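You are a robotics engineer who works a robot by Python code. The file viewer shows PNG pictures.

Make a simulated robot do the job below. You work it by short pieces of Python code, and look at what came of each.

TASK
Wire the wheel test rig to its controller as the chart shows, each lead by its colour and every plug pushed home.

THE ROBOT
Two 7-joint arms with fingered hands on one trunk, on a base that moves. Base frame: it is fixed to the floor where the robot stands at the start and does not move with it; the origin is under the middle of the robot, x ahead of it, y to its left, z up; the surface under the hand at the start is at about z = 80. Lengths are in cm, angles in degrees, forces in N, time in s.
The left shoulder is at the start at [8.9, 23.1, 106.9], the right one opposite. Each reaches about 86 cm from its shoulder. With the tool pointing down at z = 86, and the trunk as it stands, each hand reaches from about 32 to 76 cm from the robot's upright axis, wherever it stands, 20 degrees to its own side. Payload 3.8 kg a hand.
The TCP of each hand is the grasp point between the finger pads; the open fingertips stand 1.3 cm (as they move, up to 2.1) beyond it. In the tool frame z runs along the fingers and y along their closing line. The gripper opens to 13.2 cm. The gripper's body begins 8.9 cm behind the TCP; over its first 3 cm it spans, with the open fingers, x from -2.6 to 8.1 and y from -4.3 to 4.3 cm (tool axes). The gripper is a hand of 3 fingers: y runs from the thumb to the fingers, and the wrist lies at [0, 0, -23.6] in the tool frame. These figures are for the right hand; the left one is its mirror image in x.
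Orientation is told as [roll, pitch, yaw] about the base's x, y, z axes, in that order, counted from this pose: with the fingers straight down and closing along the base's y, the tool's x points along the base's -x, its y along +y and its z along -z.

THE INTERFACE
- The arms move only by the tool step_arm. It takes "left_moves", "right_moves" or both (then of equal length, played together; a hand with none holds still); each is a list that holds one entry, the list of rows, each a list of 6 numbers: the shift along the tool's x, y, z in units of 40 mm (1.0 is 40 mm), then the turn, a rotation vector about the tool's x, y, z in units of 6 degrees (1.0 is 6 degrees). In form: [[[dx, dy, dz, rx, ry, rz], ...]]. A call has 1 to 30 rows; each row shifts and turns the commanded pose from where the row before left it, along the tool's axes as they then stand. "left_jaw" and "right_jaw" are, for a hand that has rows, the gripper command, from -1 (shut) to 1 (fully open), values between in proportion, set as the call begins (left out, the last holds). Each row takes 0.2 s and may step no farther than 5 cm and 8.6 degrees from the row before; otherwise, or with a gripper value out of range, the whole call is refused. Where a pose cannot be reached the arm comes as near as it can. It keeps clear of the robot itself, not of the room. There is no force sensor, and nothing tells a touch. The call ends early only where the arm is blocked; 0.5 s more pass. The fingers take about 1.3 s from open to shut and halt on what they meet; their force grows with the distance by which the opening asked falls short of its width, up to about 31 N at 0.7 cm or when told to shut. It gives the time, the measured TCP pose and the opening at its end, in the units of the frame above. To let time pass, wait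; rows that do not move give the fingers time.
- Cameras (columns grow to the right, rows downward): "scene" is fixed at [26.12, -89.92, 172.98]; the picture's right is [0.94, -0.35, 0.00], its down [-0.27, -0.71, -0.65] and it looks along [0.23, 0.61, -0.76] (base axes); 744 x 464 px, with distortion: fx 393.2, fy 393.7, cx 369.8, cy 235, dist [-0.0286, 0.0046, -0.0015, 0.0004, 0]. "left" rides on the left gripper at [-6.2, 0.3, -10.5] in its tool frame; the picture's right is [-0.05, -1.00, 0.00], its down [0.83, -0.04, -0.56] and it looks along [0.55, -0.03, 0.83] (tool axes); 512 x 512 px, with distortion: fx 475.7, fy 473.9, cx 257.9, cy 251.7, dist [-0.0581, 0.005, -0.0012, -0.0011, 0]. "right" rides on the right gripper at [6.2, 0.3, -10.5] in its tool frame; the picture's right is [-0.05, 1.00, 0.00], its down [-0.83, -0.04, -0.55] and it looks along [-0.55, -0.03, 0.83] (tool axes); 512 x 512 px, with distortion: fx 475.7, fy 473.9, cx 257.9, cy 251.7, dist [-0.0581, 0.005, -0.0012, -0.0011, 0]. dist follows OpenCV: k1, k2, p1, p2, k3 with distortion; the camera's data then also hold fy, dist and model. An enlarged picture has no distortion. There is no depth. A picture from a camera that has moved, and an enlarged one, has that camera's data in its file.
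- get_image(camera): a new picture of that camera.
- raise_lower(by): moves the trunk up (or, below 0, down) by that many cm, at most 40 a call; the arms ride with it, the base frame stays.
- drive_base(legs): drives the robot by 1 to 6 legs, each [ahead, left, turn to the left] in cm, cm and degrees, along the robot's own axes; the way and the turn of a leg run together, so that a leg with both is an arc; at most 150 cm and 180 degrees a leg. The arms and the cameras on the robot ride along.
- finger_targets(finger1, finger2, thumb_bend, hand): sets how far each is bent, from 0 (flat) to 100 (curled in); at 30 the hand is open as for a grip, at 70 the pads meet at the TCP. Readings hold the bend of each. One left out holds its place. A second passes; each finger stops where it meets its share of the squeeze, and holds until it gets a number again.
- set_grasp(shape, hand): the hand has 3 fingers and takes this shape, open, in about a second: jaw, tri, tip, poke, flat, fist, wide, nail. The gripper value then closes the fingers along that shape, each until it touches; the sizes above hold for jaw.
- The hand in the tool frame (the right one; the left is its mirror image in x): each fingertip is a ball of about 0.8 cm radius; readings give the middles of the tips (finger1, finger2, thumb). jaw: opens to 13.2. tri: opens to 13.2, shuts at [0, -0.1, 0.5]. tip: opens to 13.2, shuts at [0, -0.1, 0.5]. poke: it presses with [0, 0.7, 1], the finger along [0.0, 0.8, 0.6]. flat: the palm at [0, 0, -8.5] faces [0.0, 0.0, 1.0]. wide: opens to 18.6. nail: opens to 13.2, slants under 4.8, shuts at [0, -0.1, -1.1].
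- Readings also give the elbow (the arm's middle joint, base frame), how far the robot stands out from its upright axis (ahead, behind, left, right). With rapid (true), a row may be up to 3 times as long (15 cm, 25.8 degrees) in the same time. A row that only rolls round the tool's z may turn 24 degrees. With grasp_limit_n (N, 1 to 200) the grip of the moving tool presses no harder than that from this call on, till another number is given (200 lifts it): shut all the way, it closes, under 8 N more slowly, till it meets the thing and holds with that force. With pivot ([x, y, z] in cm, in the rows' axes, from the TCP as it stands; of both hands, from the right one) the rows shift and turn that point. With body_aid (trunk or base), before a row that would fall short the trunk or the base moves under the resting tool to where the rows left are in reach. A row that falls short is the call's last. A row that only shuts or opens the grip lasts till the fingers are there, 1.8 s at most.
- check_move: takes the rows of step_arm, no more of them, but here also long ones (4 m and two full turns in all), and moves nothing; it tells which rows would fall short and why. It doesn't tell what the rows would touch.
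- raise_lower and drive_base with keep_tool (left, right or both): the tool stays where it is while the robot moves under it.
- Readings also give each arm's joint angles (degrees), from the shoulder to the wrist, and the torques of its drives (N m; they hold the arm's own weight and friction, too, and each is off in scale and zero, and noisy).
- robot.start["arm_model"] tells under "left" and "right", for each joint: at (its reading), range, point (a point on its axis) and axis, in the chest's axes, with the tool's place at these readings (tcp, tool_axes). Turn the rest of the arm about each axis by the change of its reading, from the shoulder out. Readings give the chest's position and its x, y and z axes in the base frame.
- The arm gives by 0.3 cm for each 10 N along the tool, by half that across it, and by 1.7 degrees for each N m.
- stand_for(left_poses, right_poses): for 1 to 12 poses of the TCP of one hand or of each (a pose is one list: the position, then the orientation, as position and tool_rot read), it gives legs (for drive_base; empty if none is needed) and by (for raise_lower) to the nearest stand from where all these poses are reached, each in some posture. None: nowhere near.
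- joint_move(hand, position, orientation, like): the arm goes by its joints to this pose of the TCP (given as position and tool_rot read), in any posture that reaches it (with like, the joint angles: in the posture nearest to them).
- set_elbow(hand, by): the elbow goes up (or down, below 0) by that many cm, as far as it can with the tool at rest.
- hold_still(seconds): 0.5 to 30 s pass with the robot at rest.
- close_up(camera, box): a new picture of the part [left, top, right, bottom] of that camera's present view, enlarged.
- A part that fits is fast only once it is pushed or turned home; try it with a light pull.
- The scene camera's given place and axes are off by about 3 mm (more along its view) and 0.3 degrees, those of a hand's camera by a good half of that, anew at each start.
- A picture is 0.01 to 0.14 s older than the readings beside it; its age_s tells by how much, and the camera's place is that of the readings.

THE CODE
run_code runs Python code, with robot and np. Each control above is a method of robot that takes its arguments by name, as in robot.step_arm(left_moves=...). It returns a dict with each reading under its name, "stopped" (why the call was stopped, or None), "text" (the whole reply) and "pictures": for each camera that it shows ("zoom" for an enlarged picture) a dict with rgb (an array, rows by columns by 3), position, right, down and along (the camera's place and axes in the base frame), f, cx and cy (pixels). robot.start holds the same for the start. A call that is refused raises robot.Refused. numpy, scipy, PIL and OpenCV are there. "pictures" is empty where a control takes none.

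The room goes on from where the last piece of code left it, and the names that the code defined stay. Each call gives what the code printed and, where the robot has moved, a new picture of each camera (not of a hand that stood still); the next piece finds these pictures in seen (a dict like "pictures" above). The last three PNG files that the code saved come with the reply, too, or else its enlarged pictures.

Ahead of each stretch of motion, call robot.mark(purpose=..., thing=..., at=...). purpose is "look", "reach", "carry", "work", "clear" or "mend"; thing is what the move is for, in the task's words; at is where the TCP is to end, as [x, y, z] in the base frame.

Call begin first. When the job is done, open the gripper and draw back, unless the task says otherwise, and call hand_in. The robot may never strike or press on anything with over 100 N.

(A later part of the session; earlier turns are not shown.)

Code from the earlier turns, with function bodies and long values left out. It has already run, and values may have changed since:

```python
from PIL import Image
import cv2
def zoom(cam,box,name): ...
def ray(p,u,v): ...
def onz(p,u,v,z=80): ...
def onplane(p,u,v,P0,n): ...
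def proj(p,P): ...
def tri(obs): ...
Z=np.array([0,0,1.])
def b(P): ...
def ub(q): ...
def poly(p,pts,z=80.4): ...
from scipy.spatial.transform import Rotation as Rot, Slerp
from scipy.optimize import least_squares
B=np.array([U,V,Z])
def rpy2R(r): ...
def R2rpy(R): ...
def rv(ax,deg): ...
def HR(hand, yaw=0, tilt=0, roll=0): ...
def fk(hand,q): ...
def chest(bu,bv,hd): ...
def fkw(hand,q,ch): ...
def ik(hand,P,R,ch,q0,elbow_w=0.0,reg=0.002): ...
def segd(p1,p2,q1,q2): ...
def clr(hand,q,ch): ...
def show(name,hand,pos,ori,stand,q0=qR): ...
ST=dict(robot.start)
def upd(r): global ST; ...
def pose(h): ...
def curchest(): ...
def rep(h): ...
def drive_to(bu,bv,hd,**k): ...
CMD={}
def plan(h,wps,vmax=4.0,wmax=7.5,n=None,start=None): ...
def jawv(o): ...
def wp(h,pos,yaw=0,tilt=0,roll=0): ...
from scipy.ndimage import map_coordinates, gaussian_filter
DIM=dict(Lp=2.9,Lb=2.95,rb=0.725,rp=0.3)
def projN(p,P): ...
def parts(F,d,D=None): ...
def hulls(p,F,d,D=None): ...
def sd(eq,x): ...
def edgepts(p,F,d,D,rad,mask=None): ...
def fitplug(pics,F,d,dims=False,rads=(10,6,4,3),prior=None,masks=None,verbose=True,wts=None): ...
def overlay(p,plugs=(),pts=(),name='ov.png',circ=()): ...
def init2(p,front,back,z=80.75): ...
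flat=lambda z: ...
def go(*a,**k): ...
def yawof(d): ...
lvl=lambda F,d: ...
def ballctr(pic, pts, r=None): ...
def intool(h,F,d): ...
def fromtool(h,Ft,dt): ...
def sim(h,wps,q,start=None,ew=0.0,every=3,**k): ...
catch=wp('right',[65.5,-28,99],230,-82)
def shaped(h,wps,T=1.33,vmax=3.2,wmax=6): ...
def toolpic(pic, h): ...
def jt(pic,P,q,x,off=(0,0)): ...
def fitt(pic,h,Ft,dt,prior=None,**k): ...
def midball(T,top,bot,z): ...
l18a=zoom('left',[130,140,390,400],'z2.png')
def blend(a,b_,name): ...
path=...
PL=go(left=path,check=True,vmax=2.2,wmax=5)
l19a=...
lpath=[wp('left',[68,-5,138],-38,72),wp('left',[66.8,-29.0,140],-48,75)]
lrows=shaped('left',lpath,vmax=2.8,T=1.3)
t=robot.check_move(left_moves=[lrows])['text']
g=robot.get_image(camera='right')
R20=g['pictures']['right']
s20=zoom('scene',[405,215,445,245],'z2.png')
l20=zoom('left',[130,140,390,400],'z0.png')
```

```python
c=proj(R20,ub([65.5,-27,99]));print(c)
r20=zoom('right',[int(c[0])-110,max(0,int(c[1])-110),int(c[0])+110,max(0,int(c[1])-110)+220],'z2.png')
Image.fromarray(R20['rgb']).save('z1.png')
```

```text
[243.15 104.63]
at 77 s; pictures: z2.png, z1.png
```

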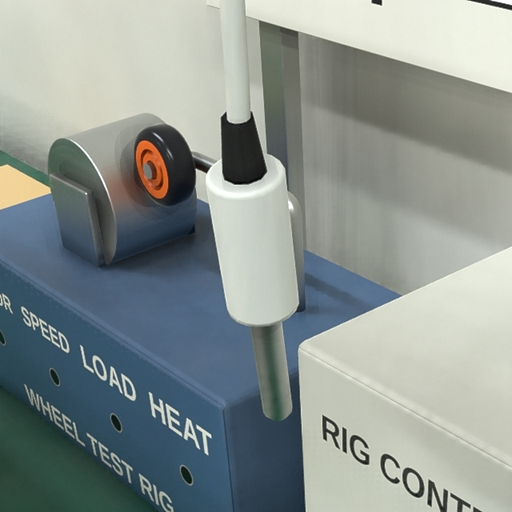

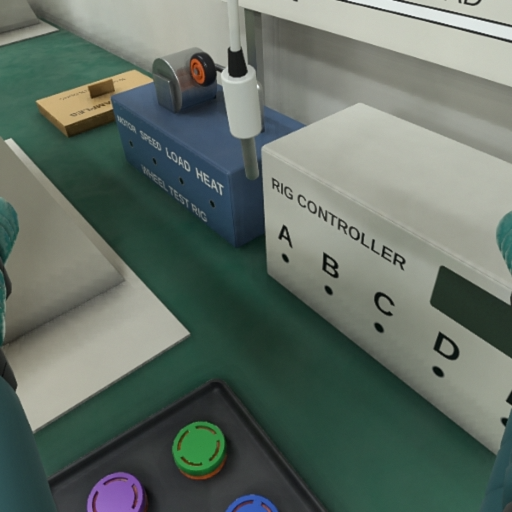

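```python
DIM.update(Lp=2.98,Lb=2.84,rb=0.70,rp=0.30)
def fit2(hp,sp,F,d,rads=(8,5,3,3),masks=(None,None),off=None,ws=1.0,verbose=True):
    # hand picture + scene picture whose image offset is free
    F=np.array(F,float);d0=np.array(d,float)/np.linalg.norm(d)
    e1=np.cross(d0,[0.3,0.2,0.93] if abs(d0[2])<0.7 else [1,0,0]);e1/=np.linalg.norm(e1);e2=np.cross(d0,e1)
    if '_g' not in sp: sp['_g']=gaussian_filter(np.sqrt(sp['rgb'].astype(float))*16,(1,1,0))
    def un(x):
        dd=d0+x[3]*e1+x[4]*e2;q=dict(sp);q['cx']=sp['cx']+x[5]*50;q['cy']=sp['cy']+x[6]*50
        return F+x[:3],dd/np.linalg.norm(dd),q
    x=np.zeros(7)
    if off is not None: x[5:]=np.array(off)/50
    for rad in rads:
        F_,d_,q=un(x);E=[edgepts(hp,F_,d_,DIM,rad,masks[0]),edgepts(q,F_,d_,DIM,rad,masks[1])]
        def f(x):
            F_,d_,q=un(x);r=[]
            for p,e,w in((hp,E[0],1),(q,E[1],ws)):
                H=hulls(p,F_,d_);r+=[sd(H[0][1],e[0])*w,sd(H[1][1],e[1])*w*0.6]
            return np.concatenate(r)
        s=least_squares(f,x,loss='soft_l1',f_scale=0.6,x_scale=0.1);x=s.x
    F_,d_,q=un(x)
    if verbose: print('F',b(F_),'d',(B@d_).round(3).tolist(),'yaw %.1f pitch %.1f'%(yawof(d_),np.degrees(np.arcsin(d_[2]))),'med %.2f n %d'%(np.median(abs(s.fun)),len(s.fun)),'scene off (mrad)',x[5:]*50/sp['f']*1000)
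    return (F_,d_),q
Xt,e1_=tri([(r20,278,413),(s20,391,421)]);Xb,e2_=tri([(r20,237,117),(s20,389,200)]);print(b(Xt),b(Xb),e1_,e2_,np.linalg.norm(Xt-Xb))
# start from hand rays at the depth given by the body's width
def atd(p,u,v,D): o,d=ray(p,u,v);return o+d*D
Dg=1.4*r20['f']/77*1.04;print(Dg)
Xb=atd(r20,237,117,Dg-1);o,dd=ray(r20,278,413)
ts=np.linspace(10,30,2000);Xs=o+np.outer(ts,dd);m=abs(np.linalg.norm(Xs-Xb,axis=1)-6.8)+0.1*np.linalg.norm((Xs-Xb)[:,:2],axis=1);Xt=Xs[m.argmin()]
d0=(Xt-Xb)/np.linalg.norm(Xt-Xb);F0=Xt-2.98*d0
Wh=fitplug([r20],F0,d0,rads=(8,5,3,3))
off=np.array([390,325])-proj(s20,Wh[0]);print(off)
Wh2,q=fit2(r20,s20,*Wh,off=off)
overlay(r20,[Wh2],name='z1.png');overlay(q,[Wh2],name='z2.png')
```

```text
[ 66.34 -26.45  94.67] [ 65.21 -27.33 101.49] [0.15, 0.15] [0.14, 0.14] 6.967017157183262
20.425600000000003
F [ 65.32 -27.3   98.02] d [0.176, 0.147, -0.973] yaw 39.8 pitch -76.8 med 0.63 n 104 
[25.95 -9.94]
F [ 65.33 -27.29  97.98] d [0.155, 0.115, -0.981] yaw 36.6 pitch -78.9 med 0.50 n 192 scene off (mrad) [ 4.28 -1.53]
at 77 s; pictures: z1.png, z2.png
```

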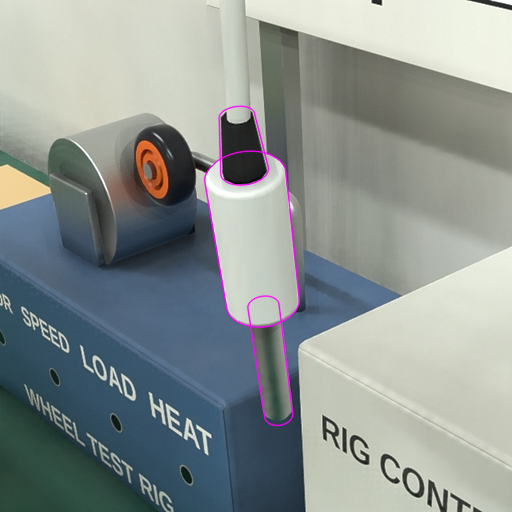

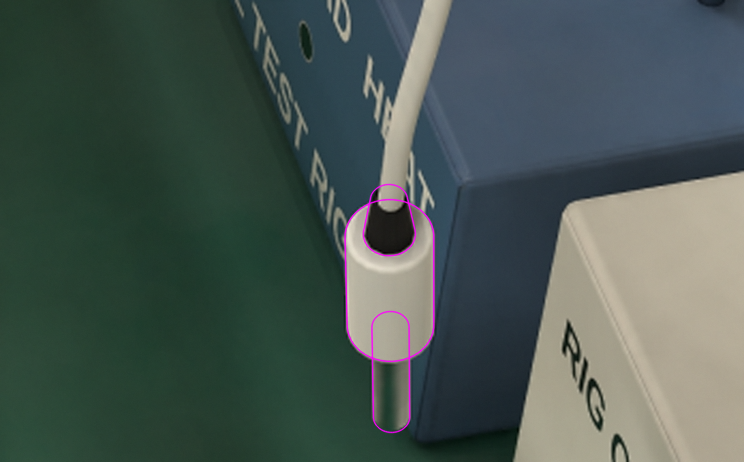

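```python
DIM.update(Lp=2.92)
def align(h,F,d,theta=5,s=1.45,zc=-0.8):
    p,R=pose(h);sg=-1 if h=='right' else 1
    dt=np.array([sg*np.cos(np.radians(theta)),0,np.sin(np.radians(theta))])
    a=R@dt;ax=np.cross(a,d);Rn=Rot.from_rotvec(ax/np.linalg.norm(ax)*np.arccos(np.clip(a@d,-1,1))).as_matrix()@R
    return F-s*d-Rn@np.array([0,0,zc]),Rn
Pc,Rc=align('right',*Wh2)
path=[(Pc-2.5*Rc[:,2],Rc),(Pc-0.4*Rc[:,2],Rc)]
t=robot.check_move(right_moves=[plan('right',path,1.3,3,start=pose('right'))[0]])['text'];print(t)
if 'every row is in reach' in t:
    r=go(right=path,rj=3.2,vmax=1.3,wmax=3);print(ST['right_fingertips'])
    r21=zoom('right',[130,140,390,400],'z2.png');s21=zoom('scene',[400,210,450,250],'z3.png')
```

```text
every row is in reach
right fingertips at the last pose, as now bent (base frame): [[66.8, -40.1, 101.0], [67.0, -40.0, 98.6], [56.7, -29.2, 99.2]]
right tcp [ 65.43 -27.11  99.3 ] z [0.64 0.76 0.1 ] x [-0.1  -0.05  0.99] open 3.3 q [ 120.   80. -109.  111.   74.   37.  105.] elbow [ 27.9 -58.9 111.7] clr 10.8 t 79.8
   err [ 0.07  0.04 -0.14] [-0.15  0.22  0.02]
[[1.23, 2.46, -1.18], [-1.25, 2.44, -1.08], [0.03, -2.49, -1.19]]
at 80 s; pictures: scene, right, z2.png, z3.png
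```

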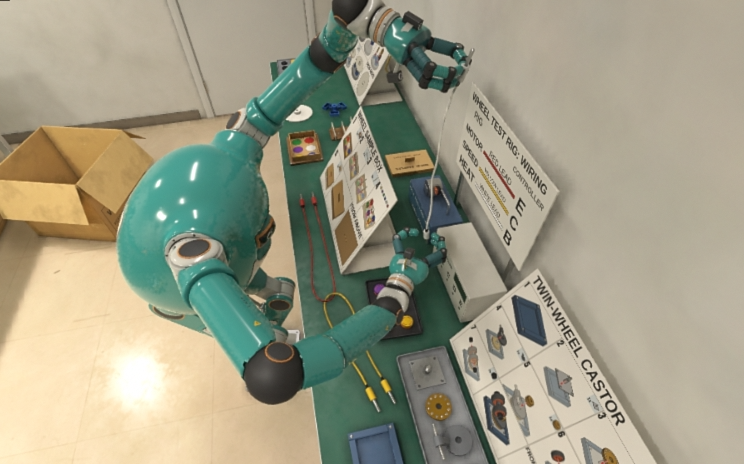

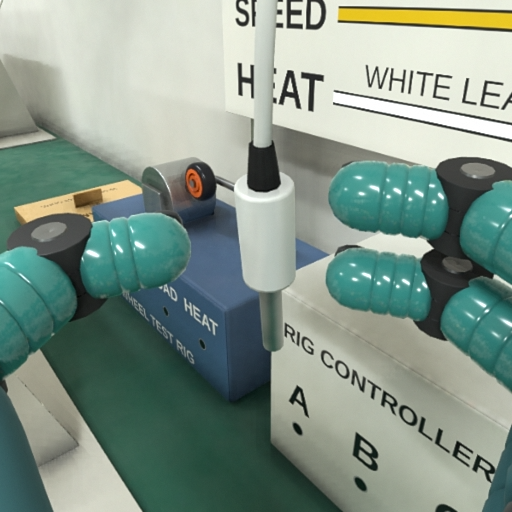

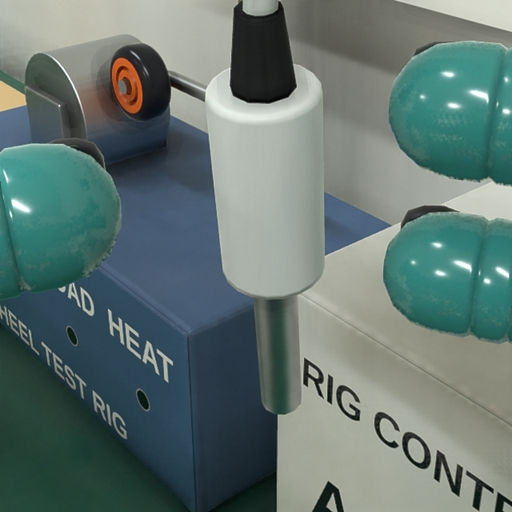

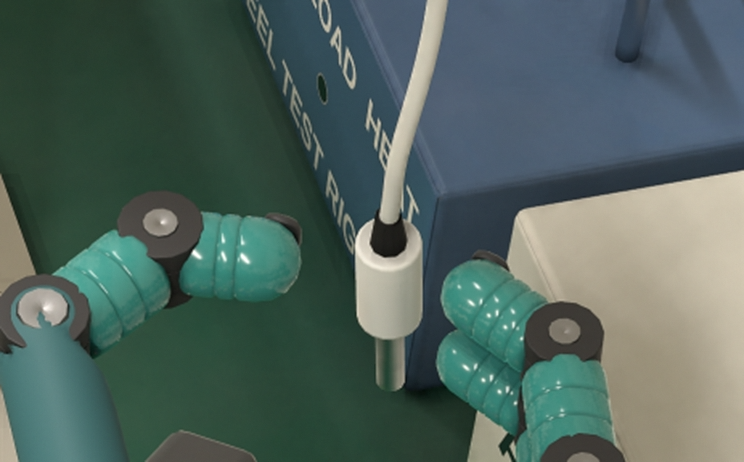

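```python
T=toolpic(r21,'right')
print(midball(T,(465,41),(465,180),-1.13),midball(T,(452,210),(452,340),-1.1),midball(T,(45,144),(45,290),-1.2))
p,R=pose('right');print(intool('right',*Wh2))
# shift the start guess onto the picture
F0=atd(r21,272,268,np.linalg.norm(Wh2[0]-r21['position']))
Wh3=fitplug([r21],F0,Wh2[1],rads=(10,6,3,3))
Wh3,q=fit2(r21,s21,*Wh3,off=np.array([390,308])-proj(s21,Wh3[0]))
print(intool('right',*Wh3))
overlay(r21,[Wh3],name='z1.png');overlay(q,[Wh3],name='z2.png',pts=[p+R@np.array(t) for t in ([1.2,2.46,-1.12],[-1.2,2.46,-1.12],[0,-2.5,-1.2])])
```

```text
(array([ 1.3 ,  2.5 , -1.13]), np.float64(0.7790286030118992)) (array([-1.04,  2.52, -1.1 ]), np.float64(0.8251539914854319)) (array([ 0.15, -2.48, -1.2 ]), np.float64(0.8800337155948144))
(array([-1.3 , -0.02, -0.33]), array([-1.  ,  0.  ,  0.09]))
F [ 65.52 -27.54  98.09] d [0.165, 0.118, -0.979] yaw 35.6 pitch -78.3 med 0.52 n 100 
F [ 65.54 -27.52  98.07] d [0.158, 0.11, -0.981] yaw 34.8 pitch -78.9 med 0.49 n 196 scene off (mrad) [ 2.25 -0.02]
(array([-1.22,  0.29, -0.37]), array([-1.  ,  0.01,  0.09]))
at 80 s; pictures: z1.png, z2.png
```

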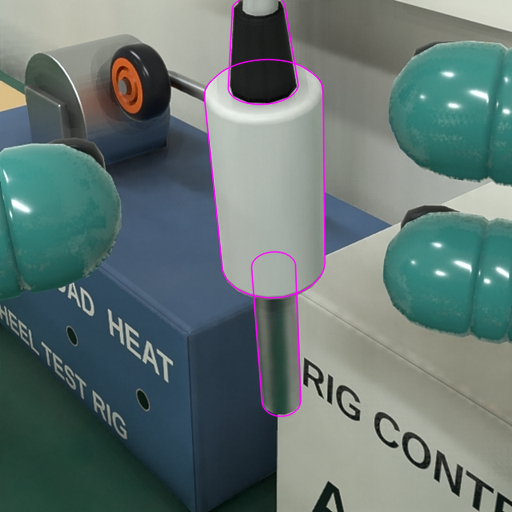

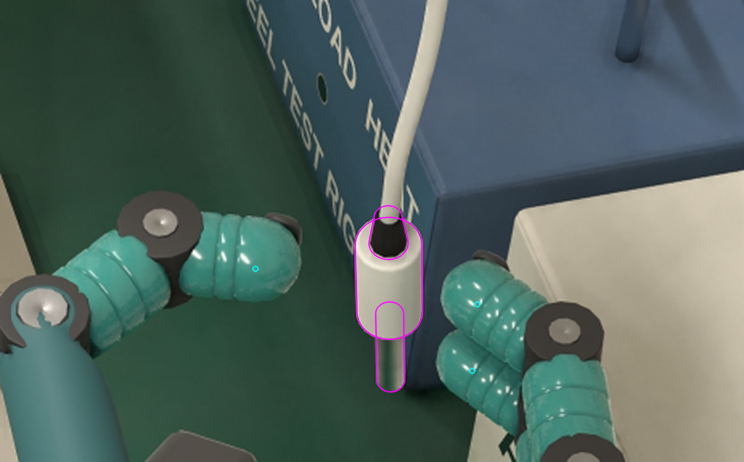

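```python
def rel(h,dx=0,dy=0,dz=0,rot=(0,0,0),n=1,jaw=None,**kw):
    a={h+'_moves':[[[dx/4/n,dy/4/n,dz/4/n]+[float(x)/6/n for x in rot]]*n]}
    if jaw is not None: a[h+'_jaw']=jaw
    r=upd(robot.step_arm(**a,**kw));rep(h);return r
r=rel('right',0.03,0.27,0.28,jaw=jawv(2.4),n=2)
r=rel('right',jaw=-1,grasp_limit_n=6);print(ST['right_fingertips'],ST['left_opening'])
r22=zoom('right',[130,140,390,400],'z2.png');s22=zoom('scene',[400,210,450,250],'z3.png')
```

```text
right tcp [ 65.77 -27.09  99.39] z [0.64 0.76 0.1 ] x [-0.09 -0.04  0.99] open 2.16 q [ 120.   79. -109.  110.   73.   37.  105.] elbow [ 28.1 -58.8 111.2] clr 10.8 t 80.7
right tcp [ 65.78 -27.09  99.37] z [0.64 0.76 0.1 ] x [-0.09 -0.04  0.99] open 0.87 q [ 120.   79. -109.  110.   73.   37.  106.] elbow [ 28.1 -58.8 111.2] clr 11.0 t 81.8
[[1.22, 1.15, -1.05], [-1.17, 1.09, -1.08], [-0.03, -1.47, -1.29]] 0.8
at 82 s; pictures: scene, right, z2.png, z3.png
```

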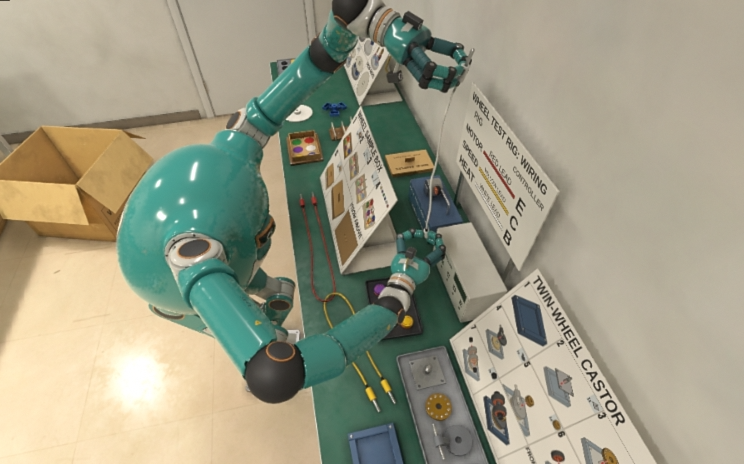

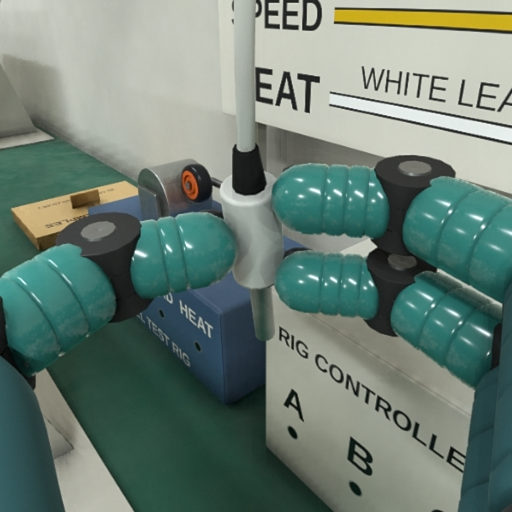

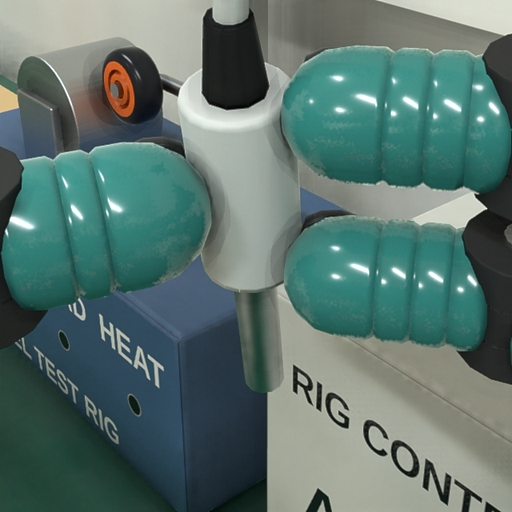

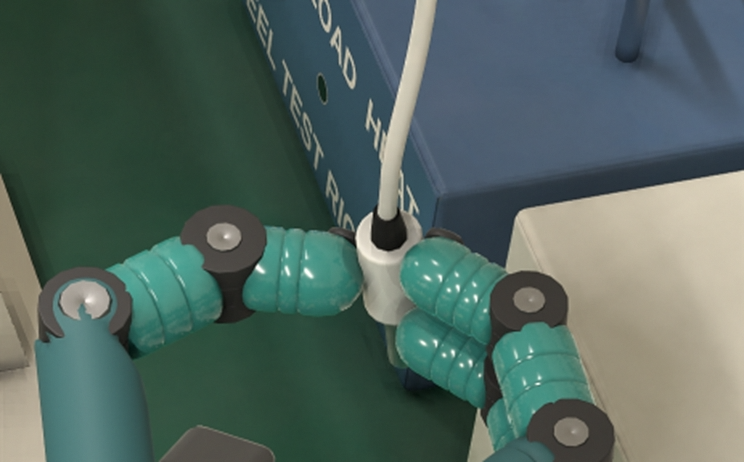

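```python
COFF={'left':np.array([0.12,-0.03,0]),'right':np.array([0.13,0.0,0])}
def fmask(h,pic,scene=False,grow=1.12):
    p,R=pose(h);cs=[]
    for t,r_ in zip(ST[h+'_fingertips'],(0.82,0.82,0.9)):
        t=np.array(t)+(0 if scene else COFF[h]);sg=np.sign(t[1])
        for k in (0,0.7,1.4,2.1):
            P=p+R@(t+k*np.array([0,sg*0.9,-0.42]));D=(P-pic['position'])@pic['along'];cs.append((proj(pic,P),r_*grow*pic['f']/D))
    return lambda x: np.all([np.linalg.norm(x-c,axis=1)>r_ for c,r_ in cs],axis=0)
p,R=pose('right')
F0=atd(r22,253,262,np.linalg.norm(Wh3[0]-r21['position'])+0.1)
m=fmask('right',r22)
Wr=fitplug([r22],F0,R@np.array([-1,0.05,0.2]),rads=(10,6,3,3),masks=[m]);HR_=intool('right',*Wr);print(HR_)
overlay(r22,[Wr],name='z1.png')
T=toolpic(l20,'left');p,R=pose('left')
Tl=dict(T)
def tmask(h,T,grow=1.12):
    cs=[]
    for t,r_ in zip(ST[h+'_fingertips'],(0.82,0.82,0.9)):
        t=np.array(t)+COFF[h];sg=np.sign(t[1])
        for k in (0,0.7,1.4):
            P=t+k*np.array([0,sg*0.9,-0.42]);D=(P-T['position'])@T['along'];cs.append((proj(T,P),r_*grow*T['f']/D))
    return lambda x: np.all([np.linalg.norm(x-c,axis=1)>r_ for c,r_ in cs],axis=0)
F0=onz(T,258,308,-0.7)
HL_,T=fitt(l20,'left',F0,[1,0.03,0],rads=(10,6,3,3),masks=[tmask('left',T)]);overlay(T,[HL_],name='z2.png')
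```

```text
F [ 65.55 -27.26  98.15] d [0.229, 0.18, -0.957] yaw 38.3 pitch -73.1 med 0.51 n 65 
(array([-1.19, -0.12, -0.4 ]), array([-0.98,  0.02,  0.19]))
tool F [ 1.79 -0.16 -0.71] d [1.0, 0.008, -0.023]
at 82 s; pictures: z1.png, z2.png
```

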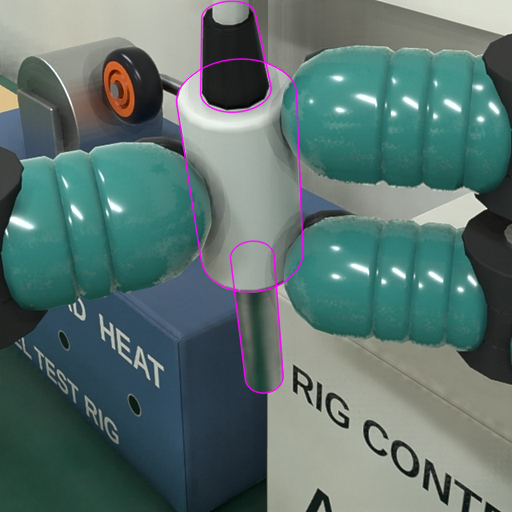

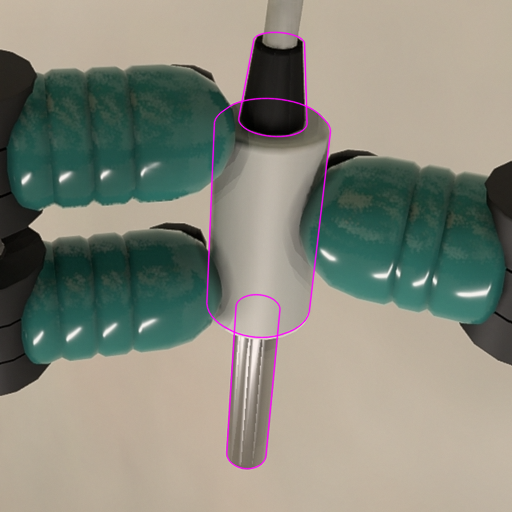

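```python
def pose_for(h,H,tip,roll=0,yaw=0,pitch=0):
    # TCP pose that puts the held plug's pin tip at 'tip' (bench coords), pin along +u
    Ft,dt=H;R=HR(h,0,0,roll);d=B.T@rv(Z,yaw)@rv([0,1,0],-pitch)@np.array([1.,0,0])
    a=R@dt;ax=np.cross(a,d);R=Rot.from_rotvec(ax/np.linalg.norm(ax)*np.arccos(np.clip(a@d,-1,1))).as_matrix()@R
    return ub(tip)-R@(Ft+DIM['Lp']*dt),R
SOCK=dict(B=np.array([71.85,-27.2,83.15]),C=np.array([71.85,-31.75,83.15]),E=np.array([71.85,-40.9,83.15]),HEAT=np.array([72.1,-12.9,83.3]),SPEED=np.array([72.1,-3.1,83.3]),MOTOR=np.array([72.1,1.8,83.3]))
Pb,Rb=pose_for('right',HR_,SOCK['B']+[-2.2,0,0.3])
pr,Rr=pose('right');sl=Slerp([0,1],Rot.from_matrix([Rr,Rb]))
rpath=[(ub([64.5,-28,99]),sl(0.3).as_matrix()),(ub([64.3,-28.3,94]),sl(0.8).as_matrix()),(ub([65,-27.6,88]),Rb),(Pb,Rb)]
lpath=[wp('left',[68,-15,128],-32,58),wp('left',[70.5,-8,110],-10,22),wp('left',[71,-7,101],-2,3),wp('left',[71,-7,97.5],0,0)]
PL=go(left=lpath,right=rpath,check=True,vmax=2.4,wmax=6)
ch=curchest();qr=np.array(ST['right_joint angles']);ql=np.array(ST['left_joint angles'])
for i,((pl,Rl),(p_,R_)) in enumerate(zip(PL['left'][1],PL['right'][1])):
    ql,e1=ik('left',pl,Rl,ch,ql,0,0.003);qr,e2=ik('right',p_,R_,ch,qr,0,0.003)
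    bl=pl+Rl@np.array([-4,0,-.7]);br=p_+R_@np.array([4.5,0,-1.3]);cam=pl+Rl@np.array([-7.5,0,-12])
    if i%2==0: print(i,b(pl).round(),b(p_).round(),'cord %.0f'%np.linalg.norm(bl-br),'camL',b(cam).round(),'clr %.1f %.1f'%(clr('left',ql,ch),clr('right',qr,ch)),'wrists %.0f'%np.linalg.norm(pl-23.6*Rl[:,2]-p_+23.6*R_[:,2]))
```

```text
29 rows
every row is in reach
left fingertips at the last pose, as now bent (base frame): [[68.4, -16.6, 98.7], [70.8, -16.9, 98.7], [69.9, -14.3, 98.8]]
right fingertips at the last pose, as now bent (base frame): [[60.6, -33.6, 83.8], [62.9, -33.9, 84.3], [61.4, -36.2, 84.2]]
0 [ 67. -28. 140.] [ 66. -27.  99.] cord 32 camL [ 58. -18. 136.] clr 23.7 10.9 wrists 59
2 [ 67. -25. 138.] [ 65. -27.  99.] cord 31 camL [ 57. -16. 135.] clr 23.4 10.8 wrists 60
4 [ 67. -22. 136.] [ 65. -28.  99.] cord 30 camL [ 57. -13. 133.] clr 22.9 10.9 wrists 60
6 [ 67. -19. 133.] [ 65. -28.  99.] cord 28 camL [ 56. -11. 132.] clr 22.4 10.9 wrists 59
8 [ 68. -17. 131.] [ 64. -28.  99.] cord 27 camL [ 56.  -9. 130.] clr 21.8 11.1 wrists 57
10 [ 68. -15. 128.] [ 64. -28.  99.] cord 27 camL [ 56.  -7. 128.] clr 21.3 11.3 wrists 55
12 [ 68. -13. 125.] [ 64. -28.  98.] cord 26 camL [ 56.  -7. 127.] clr 20.4 11.8 wrists 52
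14 [ 69. -12. 121.] [ 64. -28.  97.] cord 26 camL [ 56.  -6. 125.] clr 17.7 12.2 wrists 48
16 [ 70. -10. 118.] [ 64. -28.  96.] cord 26 camL [ 57.  -6. 123.] clr 15.1 12.4 wrists 44
18 [ 70.  -9. 114.] [ 64. -28.  95.] cord 26 camL [ 58.  -6. 121.] clr 13.0 12.2 wrists 39
20 [ 70.  -8. 111.] [ 64. -28.  94.] cord 25 camL [ 59.  -6. 119.] clr 11.5 11.5 wrists 34
22 [ 71.  -8. 107.] [ 64. -28.  92.] cord 25 camL [ 60.  -6. 117.] clr 10.7 10.2 wrists 30
24 [ 71.  -7. 103.] [ 65. -28.  89.] cord 26 camL [ 62.  -6. 114.] clr 10.6 7.9 wrists 27
26 [ 71.  -7. 100.] [ 65. -27.  86.] cord 26 camL [ 63.  -7. 111.] clr 10.9 6.3 wrists 27
28 [71. -7. 98.] [ 66. -27.  83.] cord 26 camL [ 63.  -7. 110.] clr 9.9 6.0 wrists 27
at 82 s; pictures: scene
```

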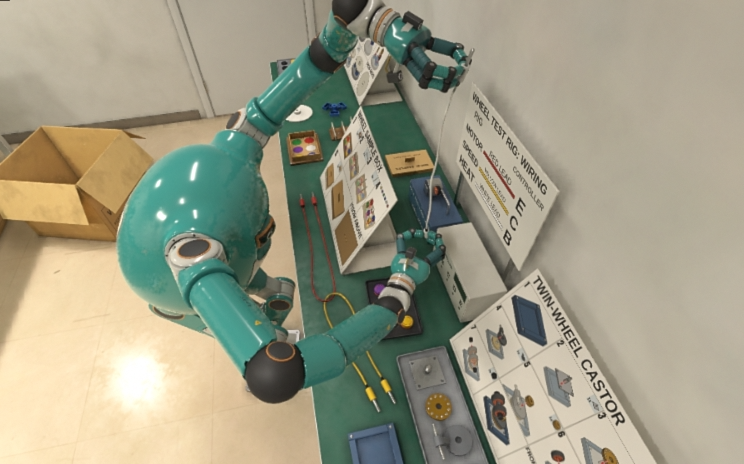

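```python
robot.mark(purpose='carry',thing='white lead',at=Pb.tolist())
r=upd(robot.step_arm(left_moves=[PL['left'][0][:19]],right_moves=[PL['right'][0][:19]]));rep('left');rep('right')
s23=zoom('scene',[350,90,510,290],'z3.png')
```

```text
left tcp [ 70.04  -8.98 114.34] z [ 0.48 -0.14 -0.87] x [ 0.84 -0.22  0.5 ] open 0.8 q [146.  62. -74.  91. -86.  97. 152.] elbow [ 52.9  21.1 123.3] clr 13.1 t 86.9
right tcp [ 64.23 -28.2   95.29] z [ 0.06  0.48 -0.88] x [-0.9   0.41  0.16] open 0.78 q [ 149.   59. -122.   82.  -26.   62.  130.] elbow [ 35.  -48.7 122.2] clr 12.2 t 86.9
at 87 s; pictures: scene, right, left, z3.png
```

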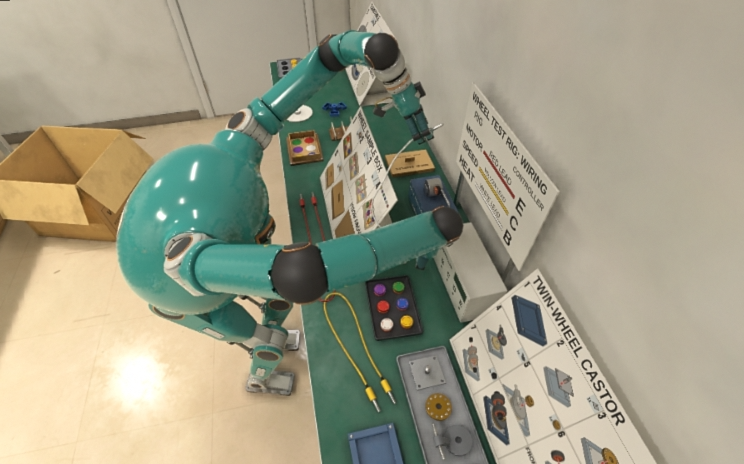

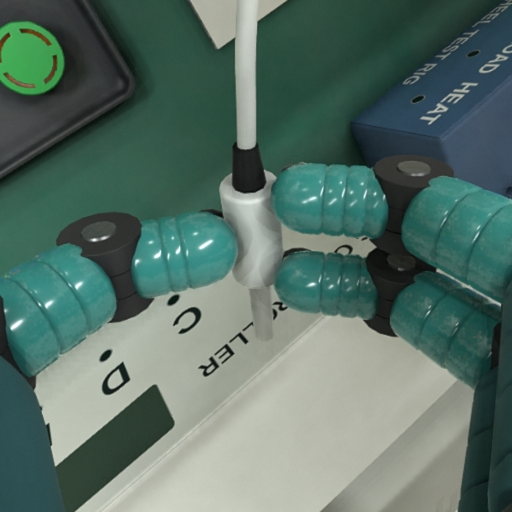

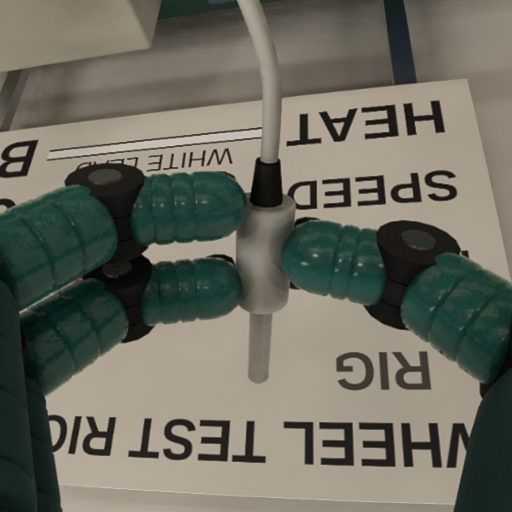

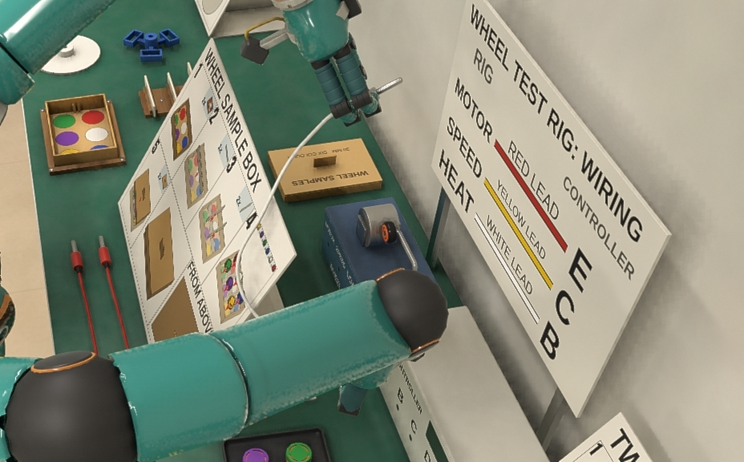

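```python
from scipy.optimize import minimize
def rod(A,ta,Bp,tb,L,lam,X0=None,N=24,floor=80.25):
    # A,Bp boot ends; ta,tb unit directions of the cord leaving each boot (base frame)
    h=L/N
    if X0 is None:
        t=np.linspace(0,1,N+1)[:,None];k=L*0.5
        X0=(1-t)**3*A+3*(1-t)**2*t*(A+k*ta)+3*(1-t)*t**2*(Bp+k*tb)+t**3*Bp
    def full(x): return np.vstack([A-h*ta,A,x.reshape(-1,3),Bp,Bp-h*tb])
    def E(x):
        X=full(x);D=np.diff(X,axis=0);l=np.linalg.norm(D,axis=1);T=D/l[:,None]
        w=np.ones(N+1);w[[0,-1]]=2
        K=np.diff(T,axis=0);kb=lam**3/h;ks=kb*40/h**2
        pen=np.minimum(X[2:-2,2]-floor,0)
        e=0.5*kb*(w*(K**2).sum(1)).sum()+h*X[2:-2,2].sum()+0.5*ks*((l-h)**2).sum()+50*(pen**2).sum()
        gT=np.zeros_like(T);gT[1:]+=kb*w[:,None]*K;gT[:-1]-=kb*w[:,None]*K
        gD=(gT-(gT*T).sum(1,keepdims=True)*T)/l[:,None]+ks*(l-h)[:,None]*T
        g=np.zeros_like(X);g[1:]+=gD;g[:-1]-=gD;g[2:-2,2]+=h+100*pen
        return e,g[2:-2].ravel()
    s=minimize(E,X0[1:-1].ravel(),jac=True,method='L-BFGS-B',options=dict(maxiter=3000))
    return full(s.x)[1:-1]
def boot(P,H):
    p,R=P;Ft,dt=H;return p+R@(Ft-3.84*dt),-R@dt
def drawrod(pic,Xs,name):
    im=np.ascontiguousarray(pic['rgb'].copy())
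    for X,c in zip(Xs,[(255,0,255),(0,255,255),(255,128,0),(0,0,255)]): cv2.polylines(im,[np.round(projN(pic,X)*16).astype(np.int32)],False,c,1,cv2.LINE_AA,4)
    Image.fromarray(im).save(name)
Xs=[rod(*boot(pose('left'),HL_),*boot(pose('right'),HR_),37.0,lam) for lam in (8,12,18)]
drawrod(s23,Xs,'z1.png')
for X in Xs: print((X@B.T)[::3].round(1).tolist())
s23b=zoom('scene',[365,140,430,240],'z2.png')
```

```text
[[68.1, -8.3, 113.8], [65.0, -7.8, 110.5], [62.7, -8.3, 106.5], [60.6, -9.8, 102.6], [58.6, -12.3, 99.4], [57.1, -16.2, 97.3], [56.7, -20.7, 96.7], [58.2, -25.0, 97.0], [61.8, -27.8, 96.6]]
[[68.1, -8.3, 113.8], [64.4, -7.8, 111.1], [61.0, -8.5, 108.0], [58.1, -10.3, 105.0], [55.9, -13.4, 102.3], [55.0, -17.3, 100.2], [55.6, -21.7, 98.8], [58.0, -25.5, 97.8], [61.8, -27.8, 96.6]]
[[68.1, -8.3, 113.8], [64.2, -7.9, 111.4], [60.5, -8.7, 108.8], [57.3, -10.9, 106.2], [55.2, -14.1, 103.8], [54.4, -18.1, 101.6], [55.4, -22.2, 99.7], [58.0, -25.6, 98.1], [61.8, -27.8, 96.6]]
at 87 s; pictures: z1.png, z2.png
```

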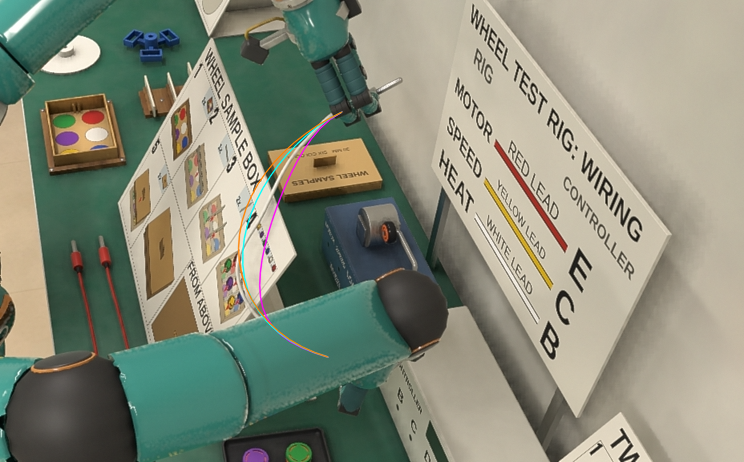

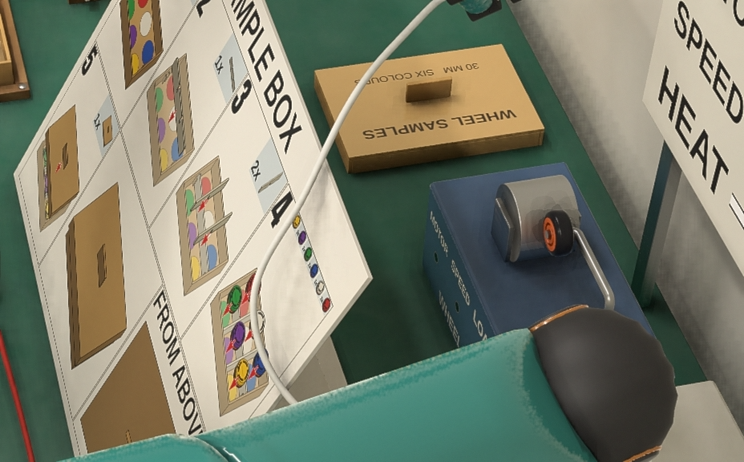

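```python
nS=np.array([np.sin(np.radians(60)),0,-np.cos(np.radians(60))]);sS=np.array([0.5,0,np.sin(np.radians(60))]);oS=np.array([44.6,0,80.0])
def signd(Xb):
    q=Xb-oS;s=q@sS;n=q@nS
    ds=np.maximum(0,np.maximum(s-30.4,-s));dv=np.maximum(0,abs(Xb[:,1]-0.2)-21.4)
    dist=np.sqrt(ds**2+dv**2+n**2);i=dist.argmin()
    front=((n<0)&(ds==0)&(dv==0)).any()
    return dist[i],Xb[i].round(),front
def handd(h,P,X):
    p,R=P;s=1 if h=='right' else -1;q=(X-p)@R
    cam=np.linalg.norm(q-np.array([7.2*s,0.3,-12.3]),axis=1)-1.8
    body=np.linalg.norm(q-np.c_[0*q[:,0],0*q[:,0],np.clip(q[:,2],-24,-10)],axis=1)-4
    return min(cam.min(),body.min())
def simcord(lp,rp,HLx,HRx,L=37,every=3,**k):
    CMD.clear();N=max(len(plan('left',lp,**k)[0]),len(plan('right',rp,**k)[0]));tl=plan('left',lp,n=N,**k)[1];tr=plan('right',rp,n=N,**k)[1]
    for i in list(range(0,N,every))+[N-1]:
        o=''
        for lam in (8,12):
            X=rod(*boot(tl[i],HLx),*boot(tr[i],HRx),L,lam);sd_=signd(X@B.T);o+=' | sign %.1f %s %s R %.1f'%(*sd_,handd('right',tr[i],X))
        cam=tl[i][0]+tl[i][1]@np.array([-7.4,0,-12.3])
        print(i,b(tl[i][0]).round(),b(tr[i][0]).round(),'span %.0f'%np.linalg.norm(X[0]-X[-1]),'cam %.1f'%(signd(b(cam)[None])[0]-1.8),o)
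Rb_=Rb
print('unhook')
lp1=[wp('left',[72,-18,122],-32,55),wp('left',[73,-27,125],-42,72)]
rp1=[(ub([64.5,-31,94]),Slerp([0,1],Rot.from_matrix([pose('right')[1],Rb]))(0.15).as_matrix())]
simcord(lp1,rp1,HL_,HR_,vmax=2.4,wmax=6)
print('down')
lp2=lp1+[wp('left',[75,-19,119],-40,72),wp('left',[75,-12,113],-35,52),wp('left',[73,-8,104],-20,15),wp('left',[71,-8,97],-10,0)]
rp2=rp1+[(ub([64.8,-30,89]),Slerp([0,1],Rot.from_matrix([pose('right')[1],Rb]))(0.6).as_matrix()),(ub([65,-28,85]),Rb),(Pb,Rb)]
_p=pose
pose=lambda h: (lp1[-1] if h=='left' else rp1[-1])
simcord(lp2[2:],rp2[1:],HL_,HR_,vmax=2.4,wmax=6,every=2)
pose=_p
```

```text
unhook
0 [ 70. -10. 115.] [ 64. -28.  95.] span 27 cam 13.5  | sign 2.1 [ 57. -19.  97.] False R 5.2 | sign 0.4 [ 55. -20.  99.] True R 5.2
3 [ 71. -14. 120.] [ 64. -29.  95.] span 28 cam 14.9  | sign 2.2 [ 58. -20.  98.] False R 5.2 | sign 0.1 [ 56. -21. 100.] True R 5.2
6 [ 72. -20. 123.] [ 64. -30.  94.] span 29 cam 14.8  | sign 2.1 [ 59. -21. 101.] False R 5.2 | sign 0.1 [ 59. -19. 106.] True R 5.2
9 [ 73. -26. 125.] [ 64. -31.  94.] span 30 cam 14.0  | sign 2.6 [ 61. -23. 104.] False R 5.2 | sign 2.4 [ 60. -24. 106.] False R 5.2
10 [ 73. -27. 125.] [ 64. -31.  94.] span 30 cam 13.9  | sign 2.9 [ 61. -23. 104.] False R 5.2 | sign 2.9 [ 60. -24. 106.] False R 5.2
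down
0 [ 73. -26. 125.] [ 65. -31.  94.] span 30 cam 13.5  | sign 3.0 [ 61. -23. 103.] False R 5.2 | sign 2.6 [ 60. -24. 106.] False R 5.2
2 [ 74. -23. 122.] [ 65. -31.  93.] span 30 cam 11.4  | sign 4.1 [ 61. -22. 100.] False R 5.2 | sign 2.3 [ 61. -22. 104.] False R 5.2
4 [ 75. -19. 119.] [ 65. -31.  91.] span 30 cam 9.0  | sign 5.3 [ 60. -22.  97.] False R 5.2 | sign 3.4 [ 60. -22. 100.] False R 5.2
6 [ 75. -16. 116.] [ 65. -30.  90.] span 31 cam 8.0  | sign 6.1 [ 60. -22.  95.] False R 5.2 | sign 4.4 [ 60. -22.  97.] False R 5.2
8 [ 75. -12. 113.] [ 65. -30.  89.] span 31 cam 7.4  | sign 6.9 [ 60. -23.  93.] False R 5.2 | sign 5.4 [ 59. -22.  95.] False R 5.2
10 [ 75. -10. 111.] [ 65. -30.  88.] span 31 cam 7.2  | sign 7.4 [ 59. -22.  91.] False R 5.2 | sign 5.9 [ 59. -22.  93.] False R 5.2
12 [ 74.  -9. 108.] [ 65. -29.  87.] span 31 cam 7.3  | sign 7.6 [ 59. -22.  90.] False R 5.2 | sign 6.1 [ 59. -20.  93.] False R 5.2
14 [ 73.  -8. 106.] [ 65. -28.  86.] span 30 cam 7.0  | sign 7.9 [ 58. -21.  88.] False R 5.2 | sign 6.1 [ 58. -18.  92.] False R 5.2
16 [ 73.  -8. 102.] [ 65. -28.  85.] span 28 cam 5.7  | sign 8.4 [ 58. -20.  86.] False R 5.2 | sign 5.8 [ 57. -17.  90.] False R 5.2
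18 [71. -8. 98.] [ 66. -27.  83.] span 26 cam 3.5  | sign 9.2 [ 57. -17.  84.] False R 5.2 | sign 5.4 [ 56. -14.  89.] False R 5.2
19 [71. -8. 97.] [ 66. -27.  83.] span 25 cam 3.1  | sign 9.3 [62. -9. 91.] False R 5.2 | sign 5.3 [ 56. -14.  89.] False R 5.2
at 87 s; pictures: none, as the robot has not moved
```

```python
lp1=[wp('left',[72,-18,121],-32,55),wp('left',[72.5,-28.5,123],-44,72)]
rp1=[(ub([64.5,-33,93.5]),Slerp([0,1],Rot.from_matrix([pose('right')[1],Rb]))(0.25).as_matrix())]
PL=go(left=lp1,right=rp1,check=True,vmax=2.2,wmax=5)
if 'every row is in reach' in robot.check_move(left_moves=[PL['left'][0]],right_moves=[PL['right'][0]])['text']:
    robot.mark(purpose='mend',thing='white lead',at=lp1[-1][0].tolist())
    r=go(left=lp1,right=rp1,vmax=2.2,wmax=5)
    s24=zoom('scene',[350,110,510,290],'z3.png')
    drawrod(s24,[rod(*boot(pose('left'),HL_),*boot(pose('right'),HR_),37.0,lam) for lam in (8,10,12)],'z3.png')
```

```text
13 rows
every row is in reach
left fingertips at the last pose, as now bent (base frame): [[66.8, -36.8, 122.3], [67.2, -37.4, 124.5], [68.9, -35.4, 123.4]]
right fingertips at the last pose, as now bent (base frame): [[59.2, -39.7, 95.0], [61.4, -40.8, 94.9], [59.2, -42.4, 94.1]]
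left tcp [ 72.62 -28.34 123.13] z [ 0.68 -0.66 -0.31] x [ 0.22 -0.22  0.95] open 0.75 q [ 142.   52.  -71.   92. -119.   58.  147.] elbow [ 54.7  15.9 121.2] clr 15.6 t 90.0
   err [0.12 0.16 0.13] [ 0.02 -0.02 -0.1 ]
right tcp [ 64.44 -33.03  93.46] z [ 0.08  0.36 -0.93] x [-0.94  0.34  0.05] open 0.78 q [ 148.   61. -122.   81.  -35.   64.  124.] elbow [ 34.7 -49.6 121.6] clr 16.2 t 90.0
   err [-0.06 -0.03 -0.04] [ 0.11 -0.06 -0.03]
at 90 s; pictures: scene, right, left, z3.png
```

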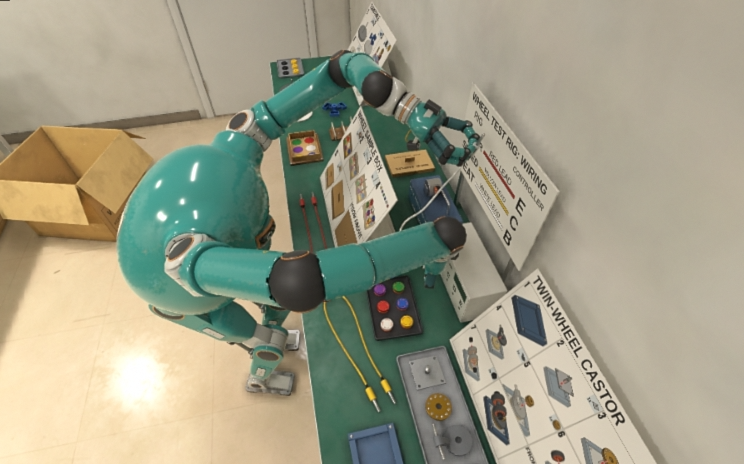

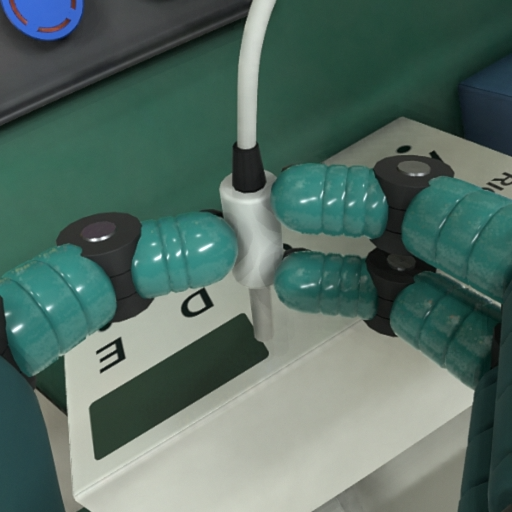

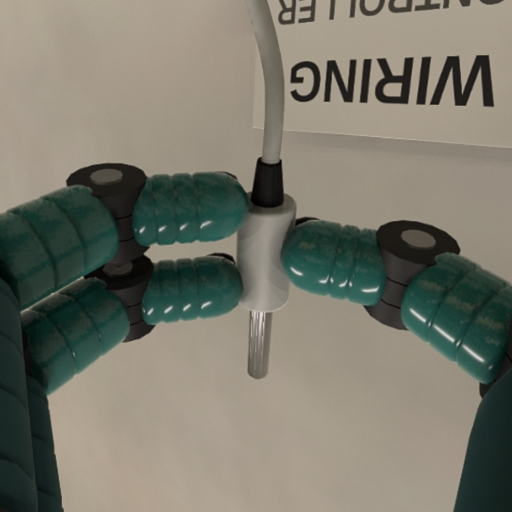

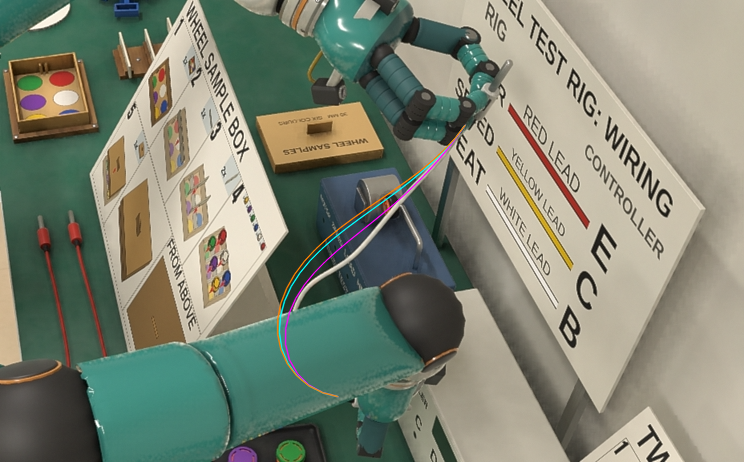

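```python
sl=Slerp([0,1],Rot.from_matrix([pose('right')[1],Rb]))
lp2=[wp('left',[74.5,-20,116.5],-40,70),wp('left',[74.5,-13,110],-33,46),wp('left',[73,-9,102.5],-20,13),wp('left',[71.5,-8,97],-10,0)]
rp2=[(ub([64.8,-31.5,88.5]),sl(0.5).as_matrix()),(ub([65,-28.5,85]),Rb),(Pb,Rb)]
simcord(lp2,rp2,HL_,HR_,vmax=2.2,wmax=5.5,every=3)
PL=go(left=lp2,right=rp2,check=True,vmax=2.2,wmax=5.5)
```

```text
0 [ 73. -28. 123.] [ 64. -33.  93.] span 29 cam 11.7  | sign 4.2 [ 61. -24. 102.] False R 5.2 | sign 3.5 [ 61. -24. 107.] False R 5.2
3 [ 74. -23. 119.] [ 65. -33.  91.] span 29 cam 8.7  | sign 5.5 [ 60. -23.  97.] False R 5.2 | sign 3.5 [ 60. -23. 101.] False R 5.2
6 [ 75. -18. 115.] [ 65. -32.  89.] span 30 cam 6.3  | sign 6.8 [ 60. -23.  93.] False R 5.2 | sign 4.7 [ 60. -22.  97.] False R 5.2
9 [ 75. -14. 111.] [ 65. -31.  88.] span 30 cam 5.7  | sign 7.6 [ 60. -22.  91.] False R 5.2 | sign 5.7 [ 59. -22.  94.] False R 5.2
12 [ 74. -11. 107.] [ 65. -30.  87.] span 30 cam 5.8  | sign 7.9 [ 59. -21.  89.] False R 5.2 | sign 6.0 [ 58. -21.  92.] False R 5.2
15 [ 73.  -9. 104.] [ 65. -29.  85.] span 29 cam 6.0  | sign 8.2 [ 58. -20.  87.] False R 5.2 | sign 6.0 [ 58. -19.  91.] False R 5.2
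18 [72. -8. 99.] [ 65. -28.  84.] span 26 cam 4.4  | sign 9.1 [ 57. -18.  84.] False R 5.2 | sign 5.7 [ 57. -15.  89.] False R 5.2
20 [71. -8. 97.] [ 66. -27.  83.] span 25 cam 3.5  | sign 9.5 [ 57. -18.  82.] False R 5.2 | sign 5.6 [ 56. -14.  89.] False R 5.2
21 rows
every row is in reach
left fingertips at the last pose, as now bent (base frame): [[68.4, -17.6, 98.0], [70.7, -18.4, 97.9], [70.3, -15.6, 98.1]]
right fingertips at the last pose, as now bent (base frame): [[60.6, -33.7, 83.8], [63.0, -34.0, 84.2], [61.4, -36.4, 84.1]]
at 90 s; pictures: scene
```

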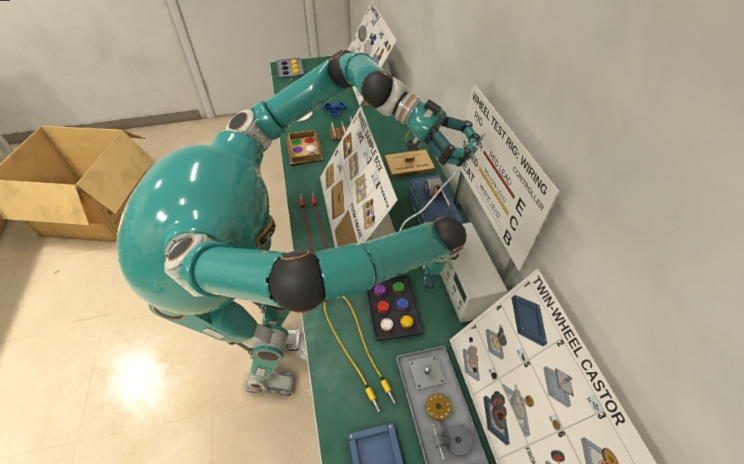

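```python
robot.mark(purpose='carry',thing='white lead',at=Pb.tolist())
r=go(left=lp2,right=rp2,vmax=2.2,wmax=5.5)
r25=zoom('right',[130,140,390,400],'z2.png');s25=zoom('scene',[415,235,465,280],'z3.png')
```

```text
left tcp [71.46 -8.23 96.79] z [ 0.   -0.01 -1.  ] x [ 0.99 -0.17  0.  ] open 0.75 q [131.  54. -81.  75. -74.  97. 146.] elbow [ 57.   17.6 116. ] clr 10.1 t 94.7
   err [-0.04 -0.23 -0.21] [-0.41 -0.03  0.2 ]
right tcp [ 65.68 -27.09  82.89] z [ 0.19 -0.   -0.98] x [-0.98  0.01 -0.19] open 0.66 q [ 145.   44. -124.   92.  -66.   50.  138.] elbow [ 40.4 -42.8 120.7] clr 6.1 t 94.7
   err [ 0.04 -0.03  0.06] [-0.09  0.11  0.17]
at 95 s; pictures: scene, right, left, z2.png, z3.png
```

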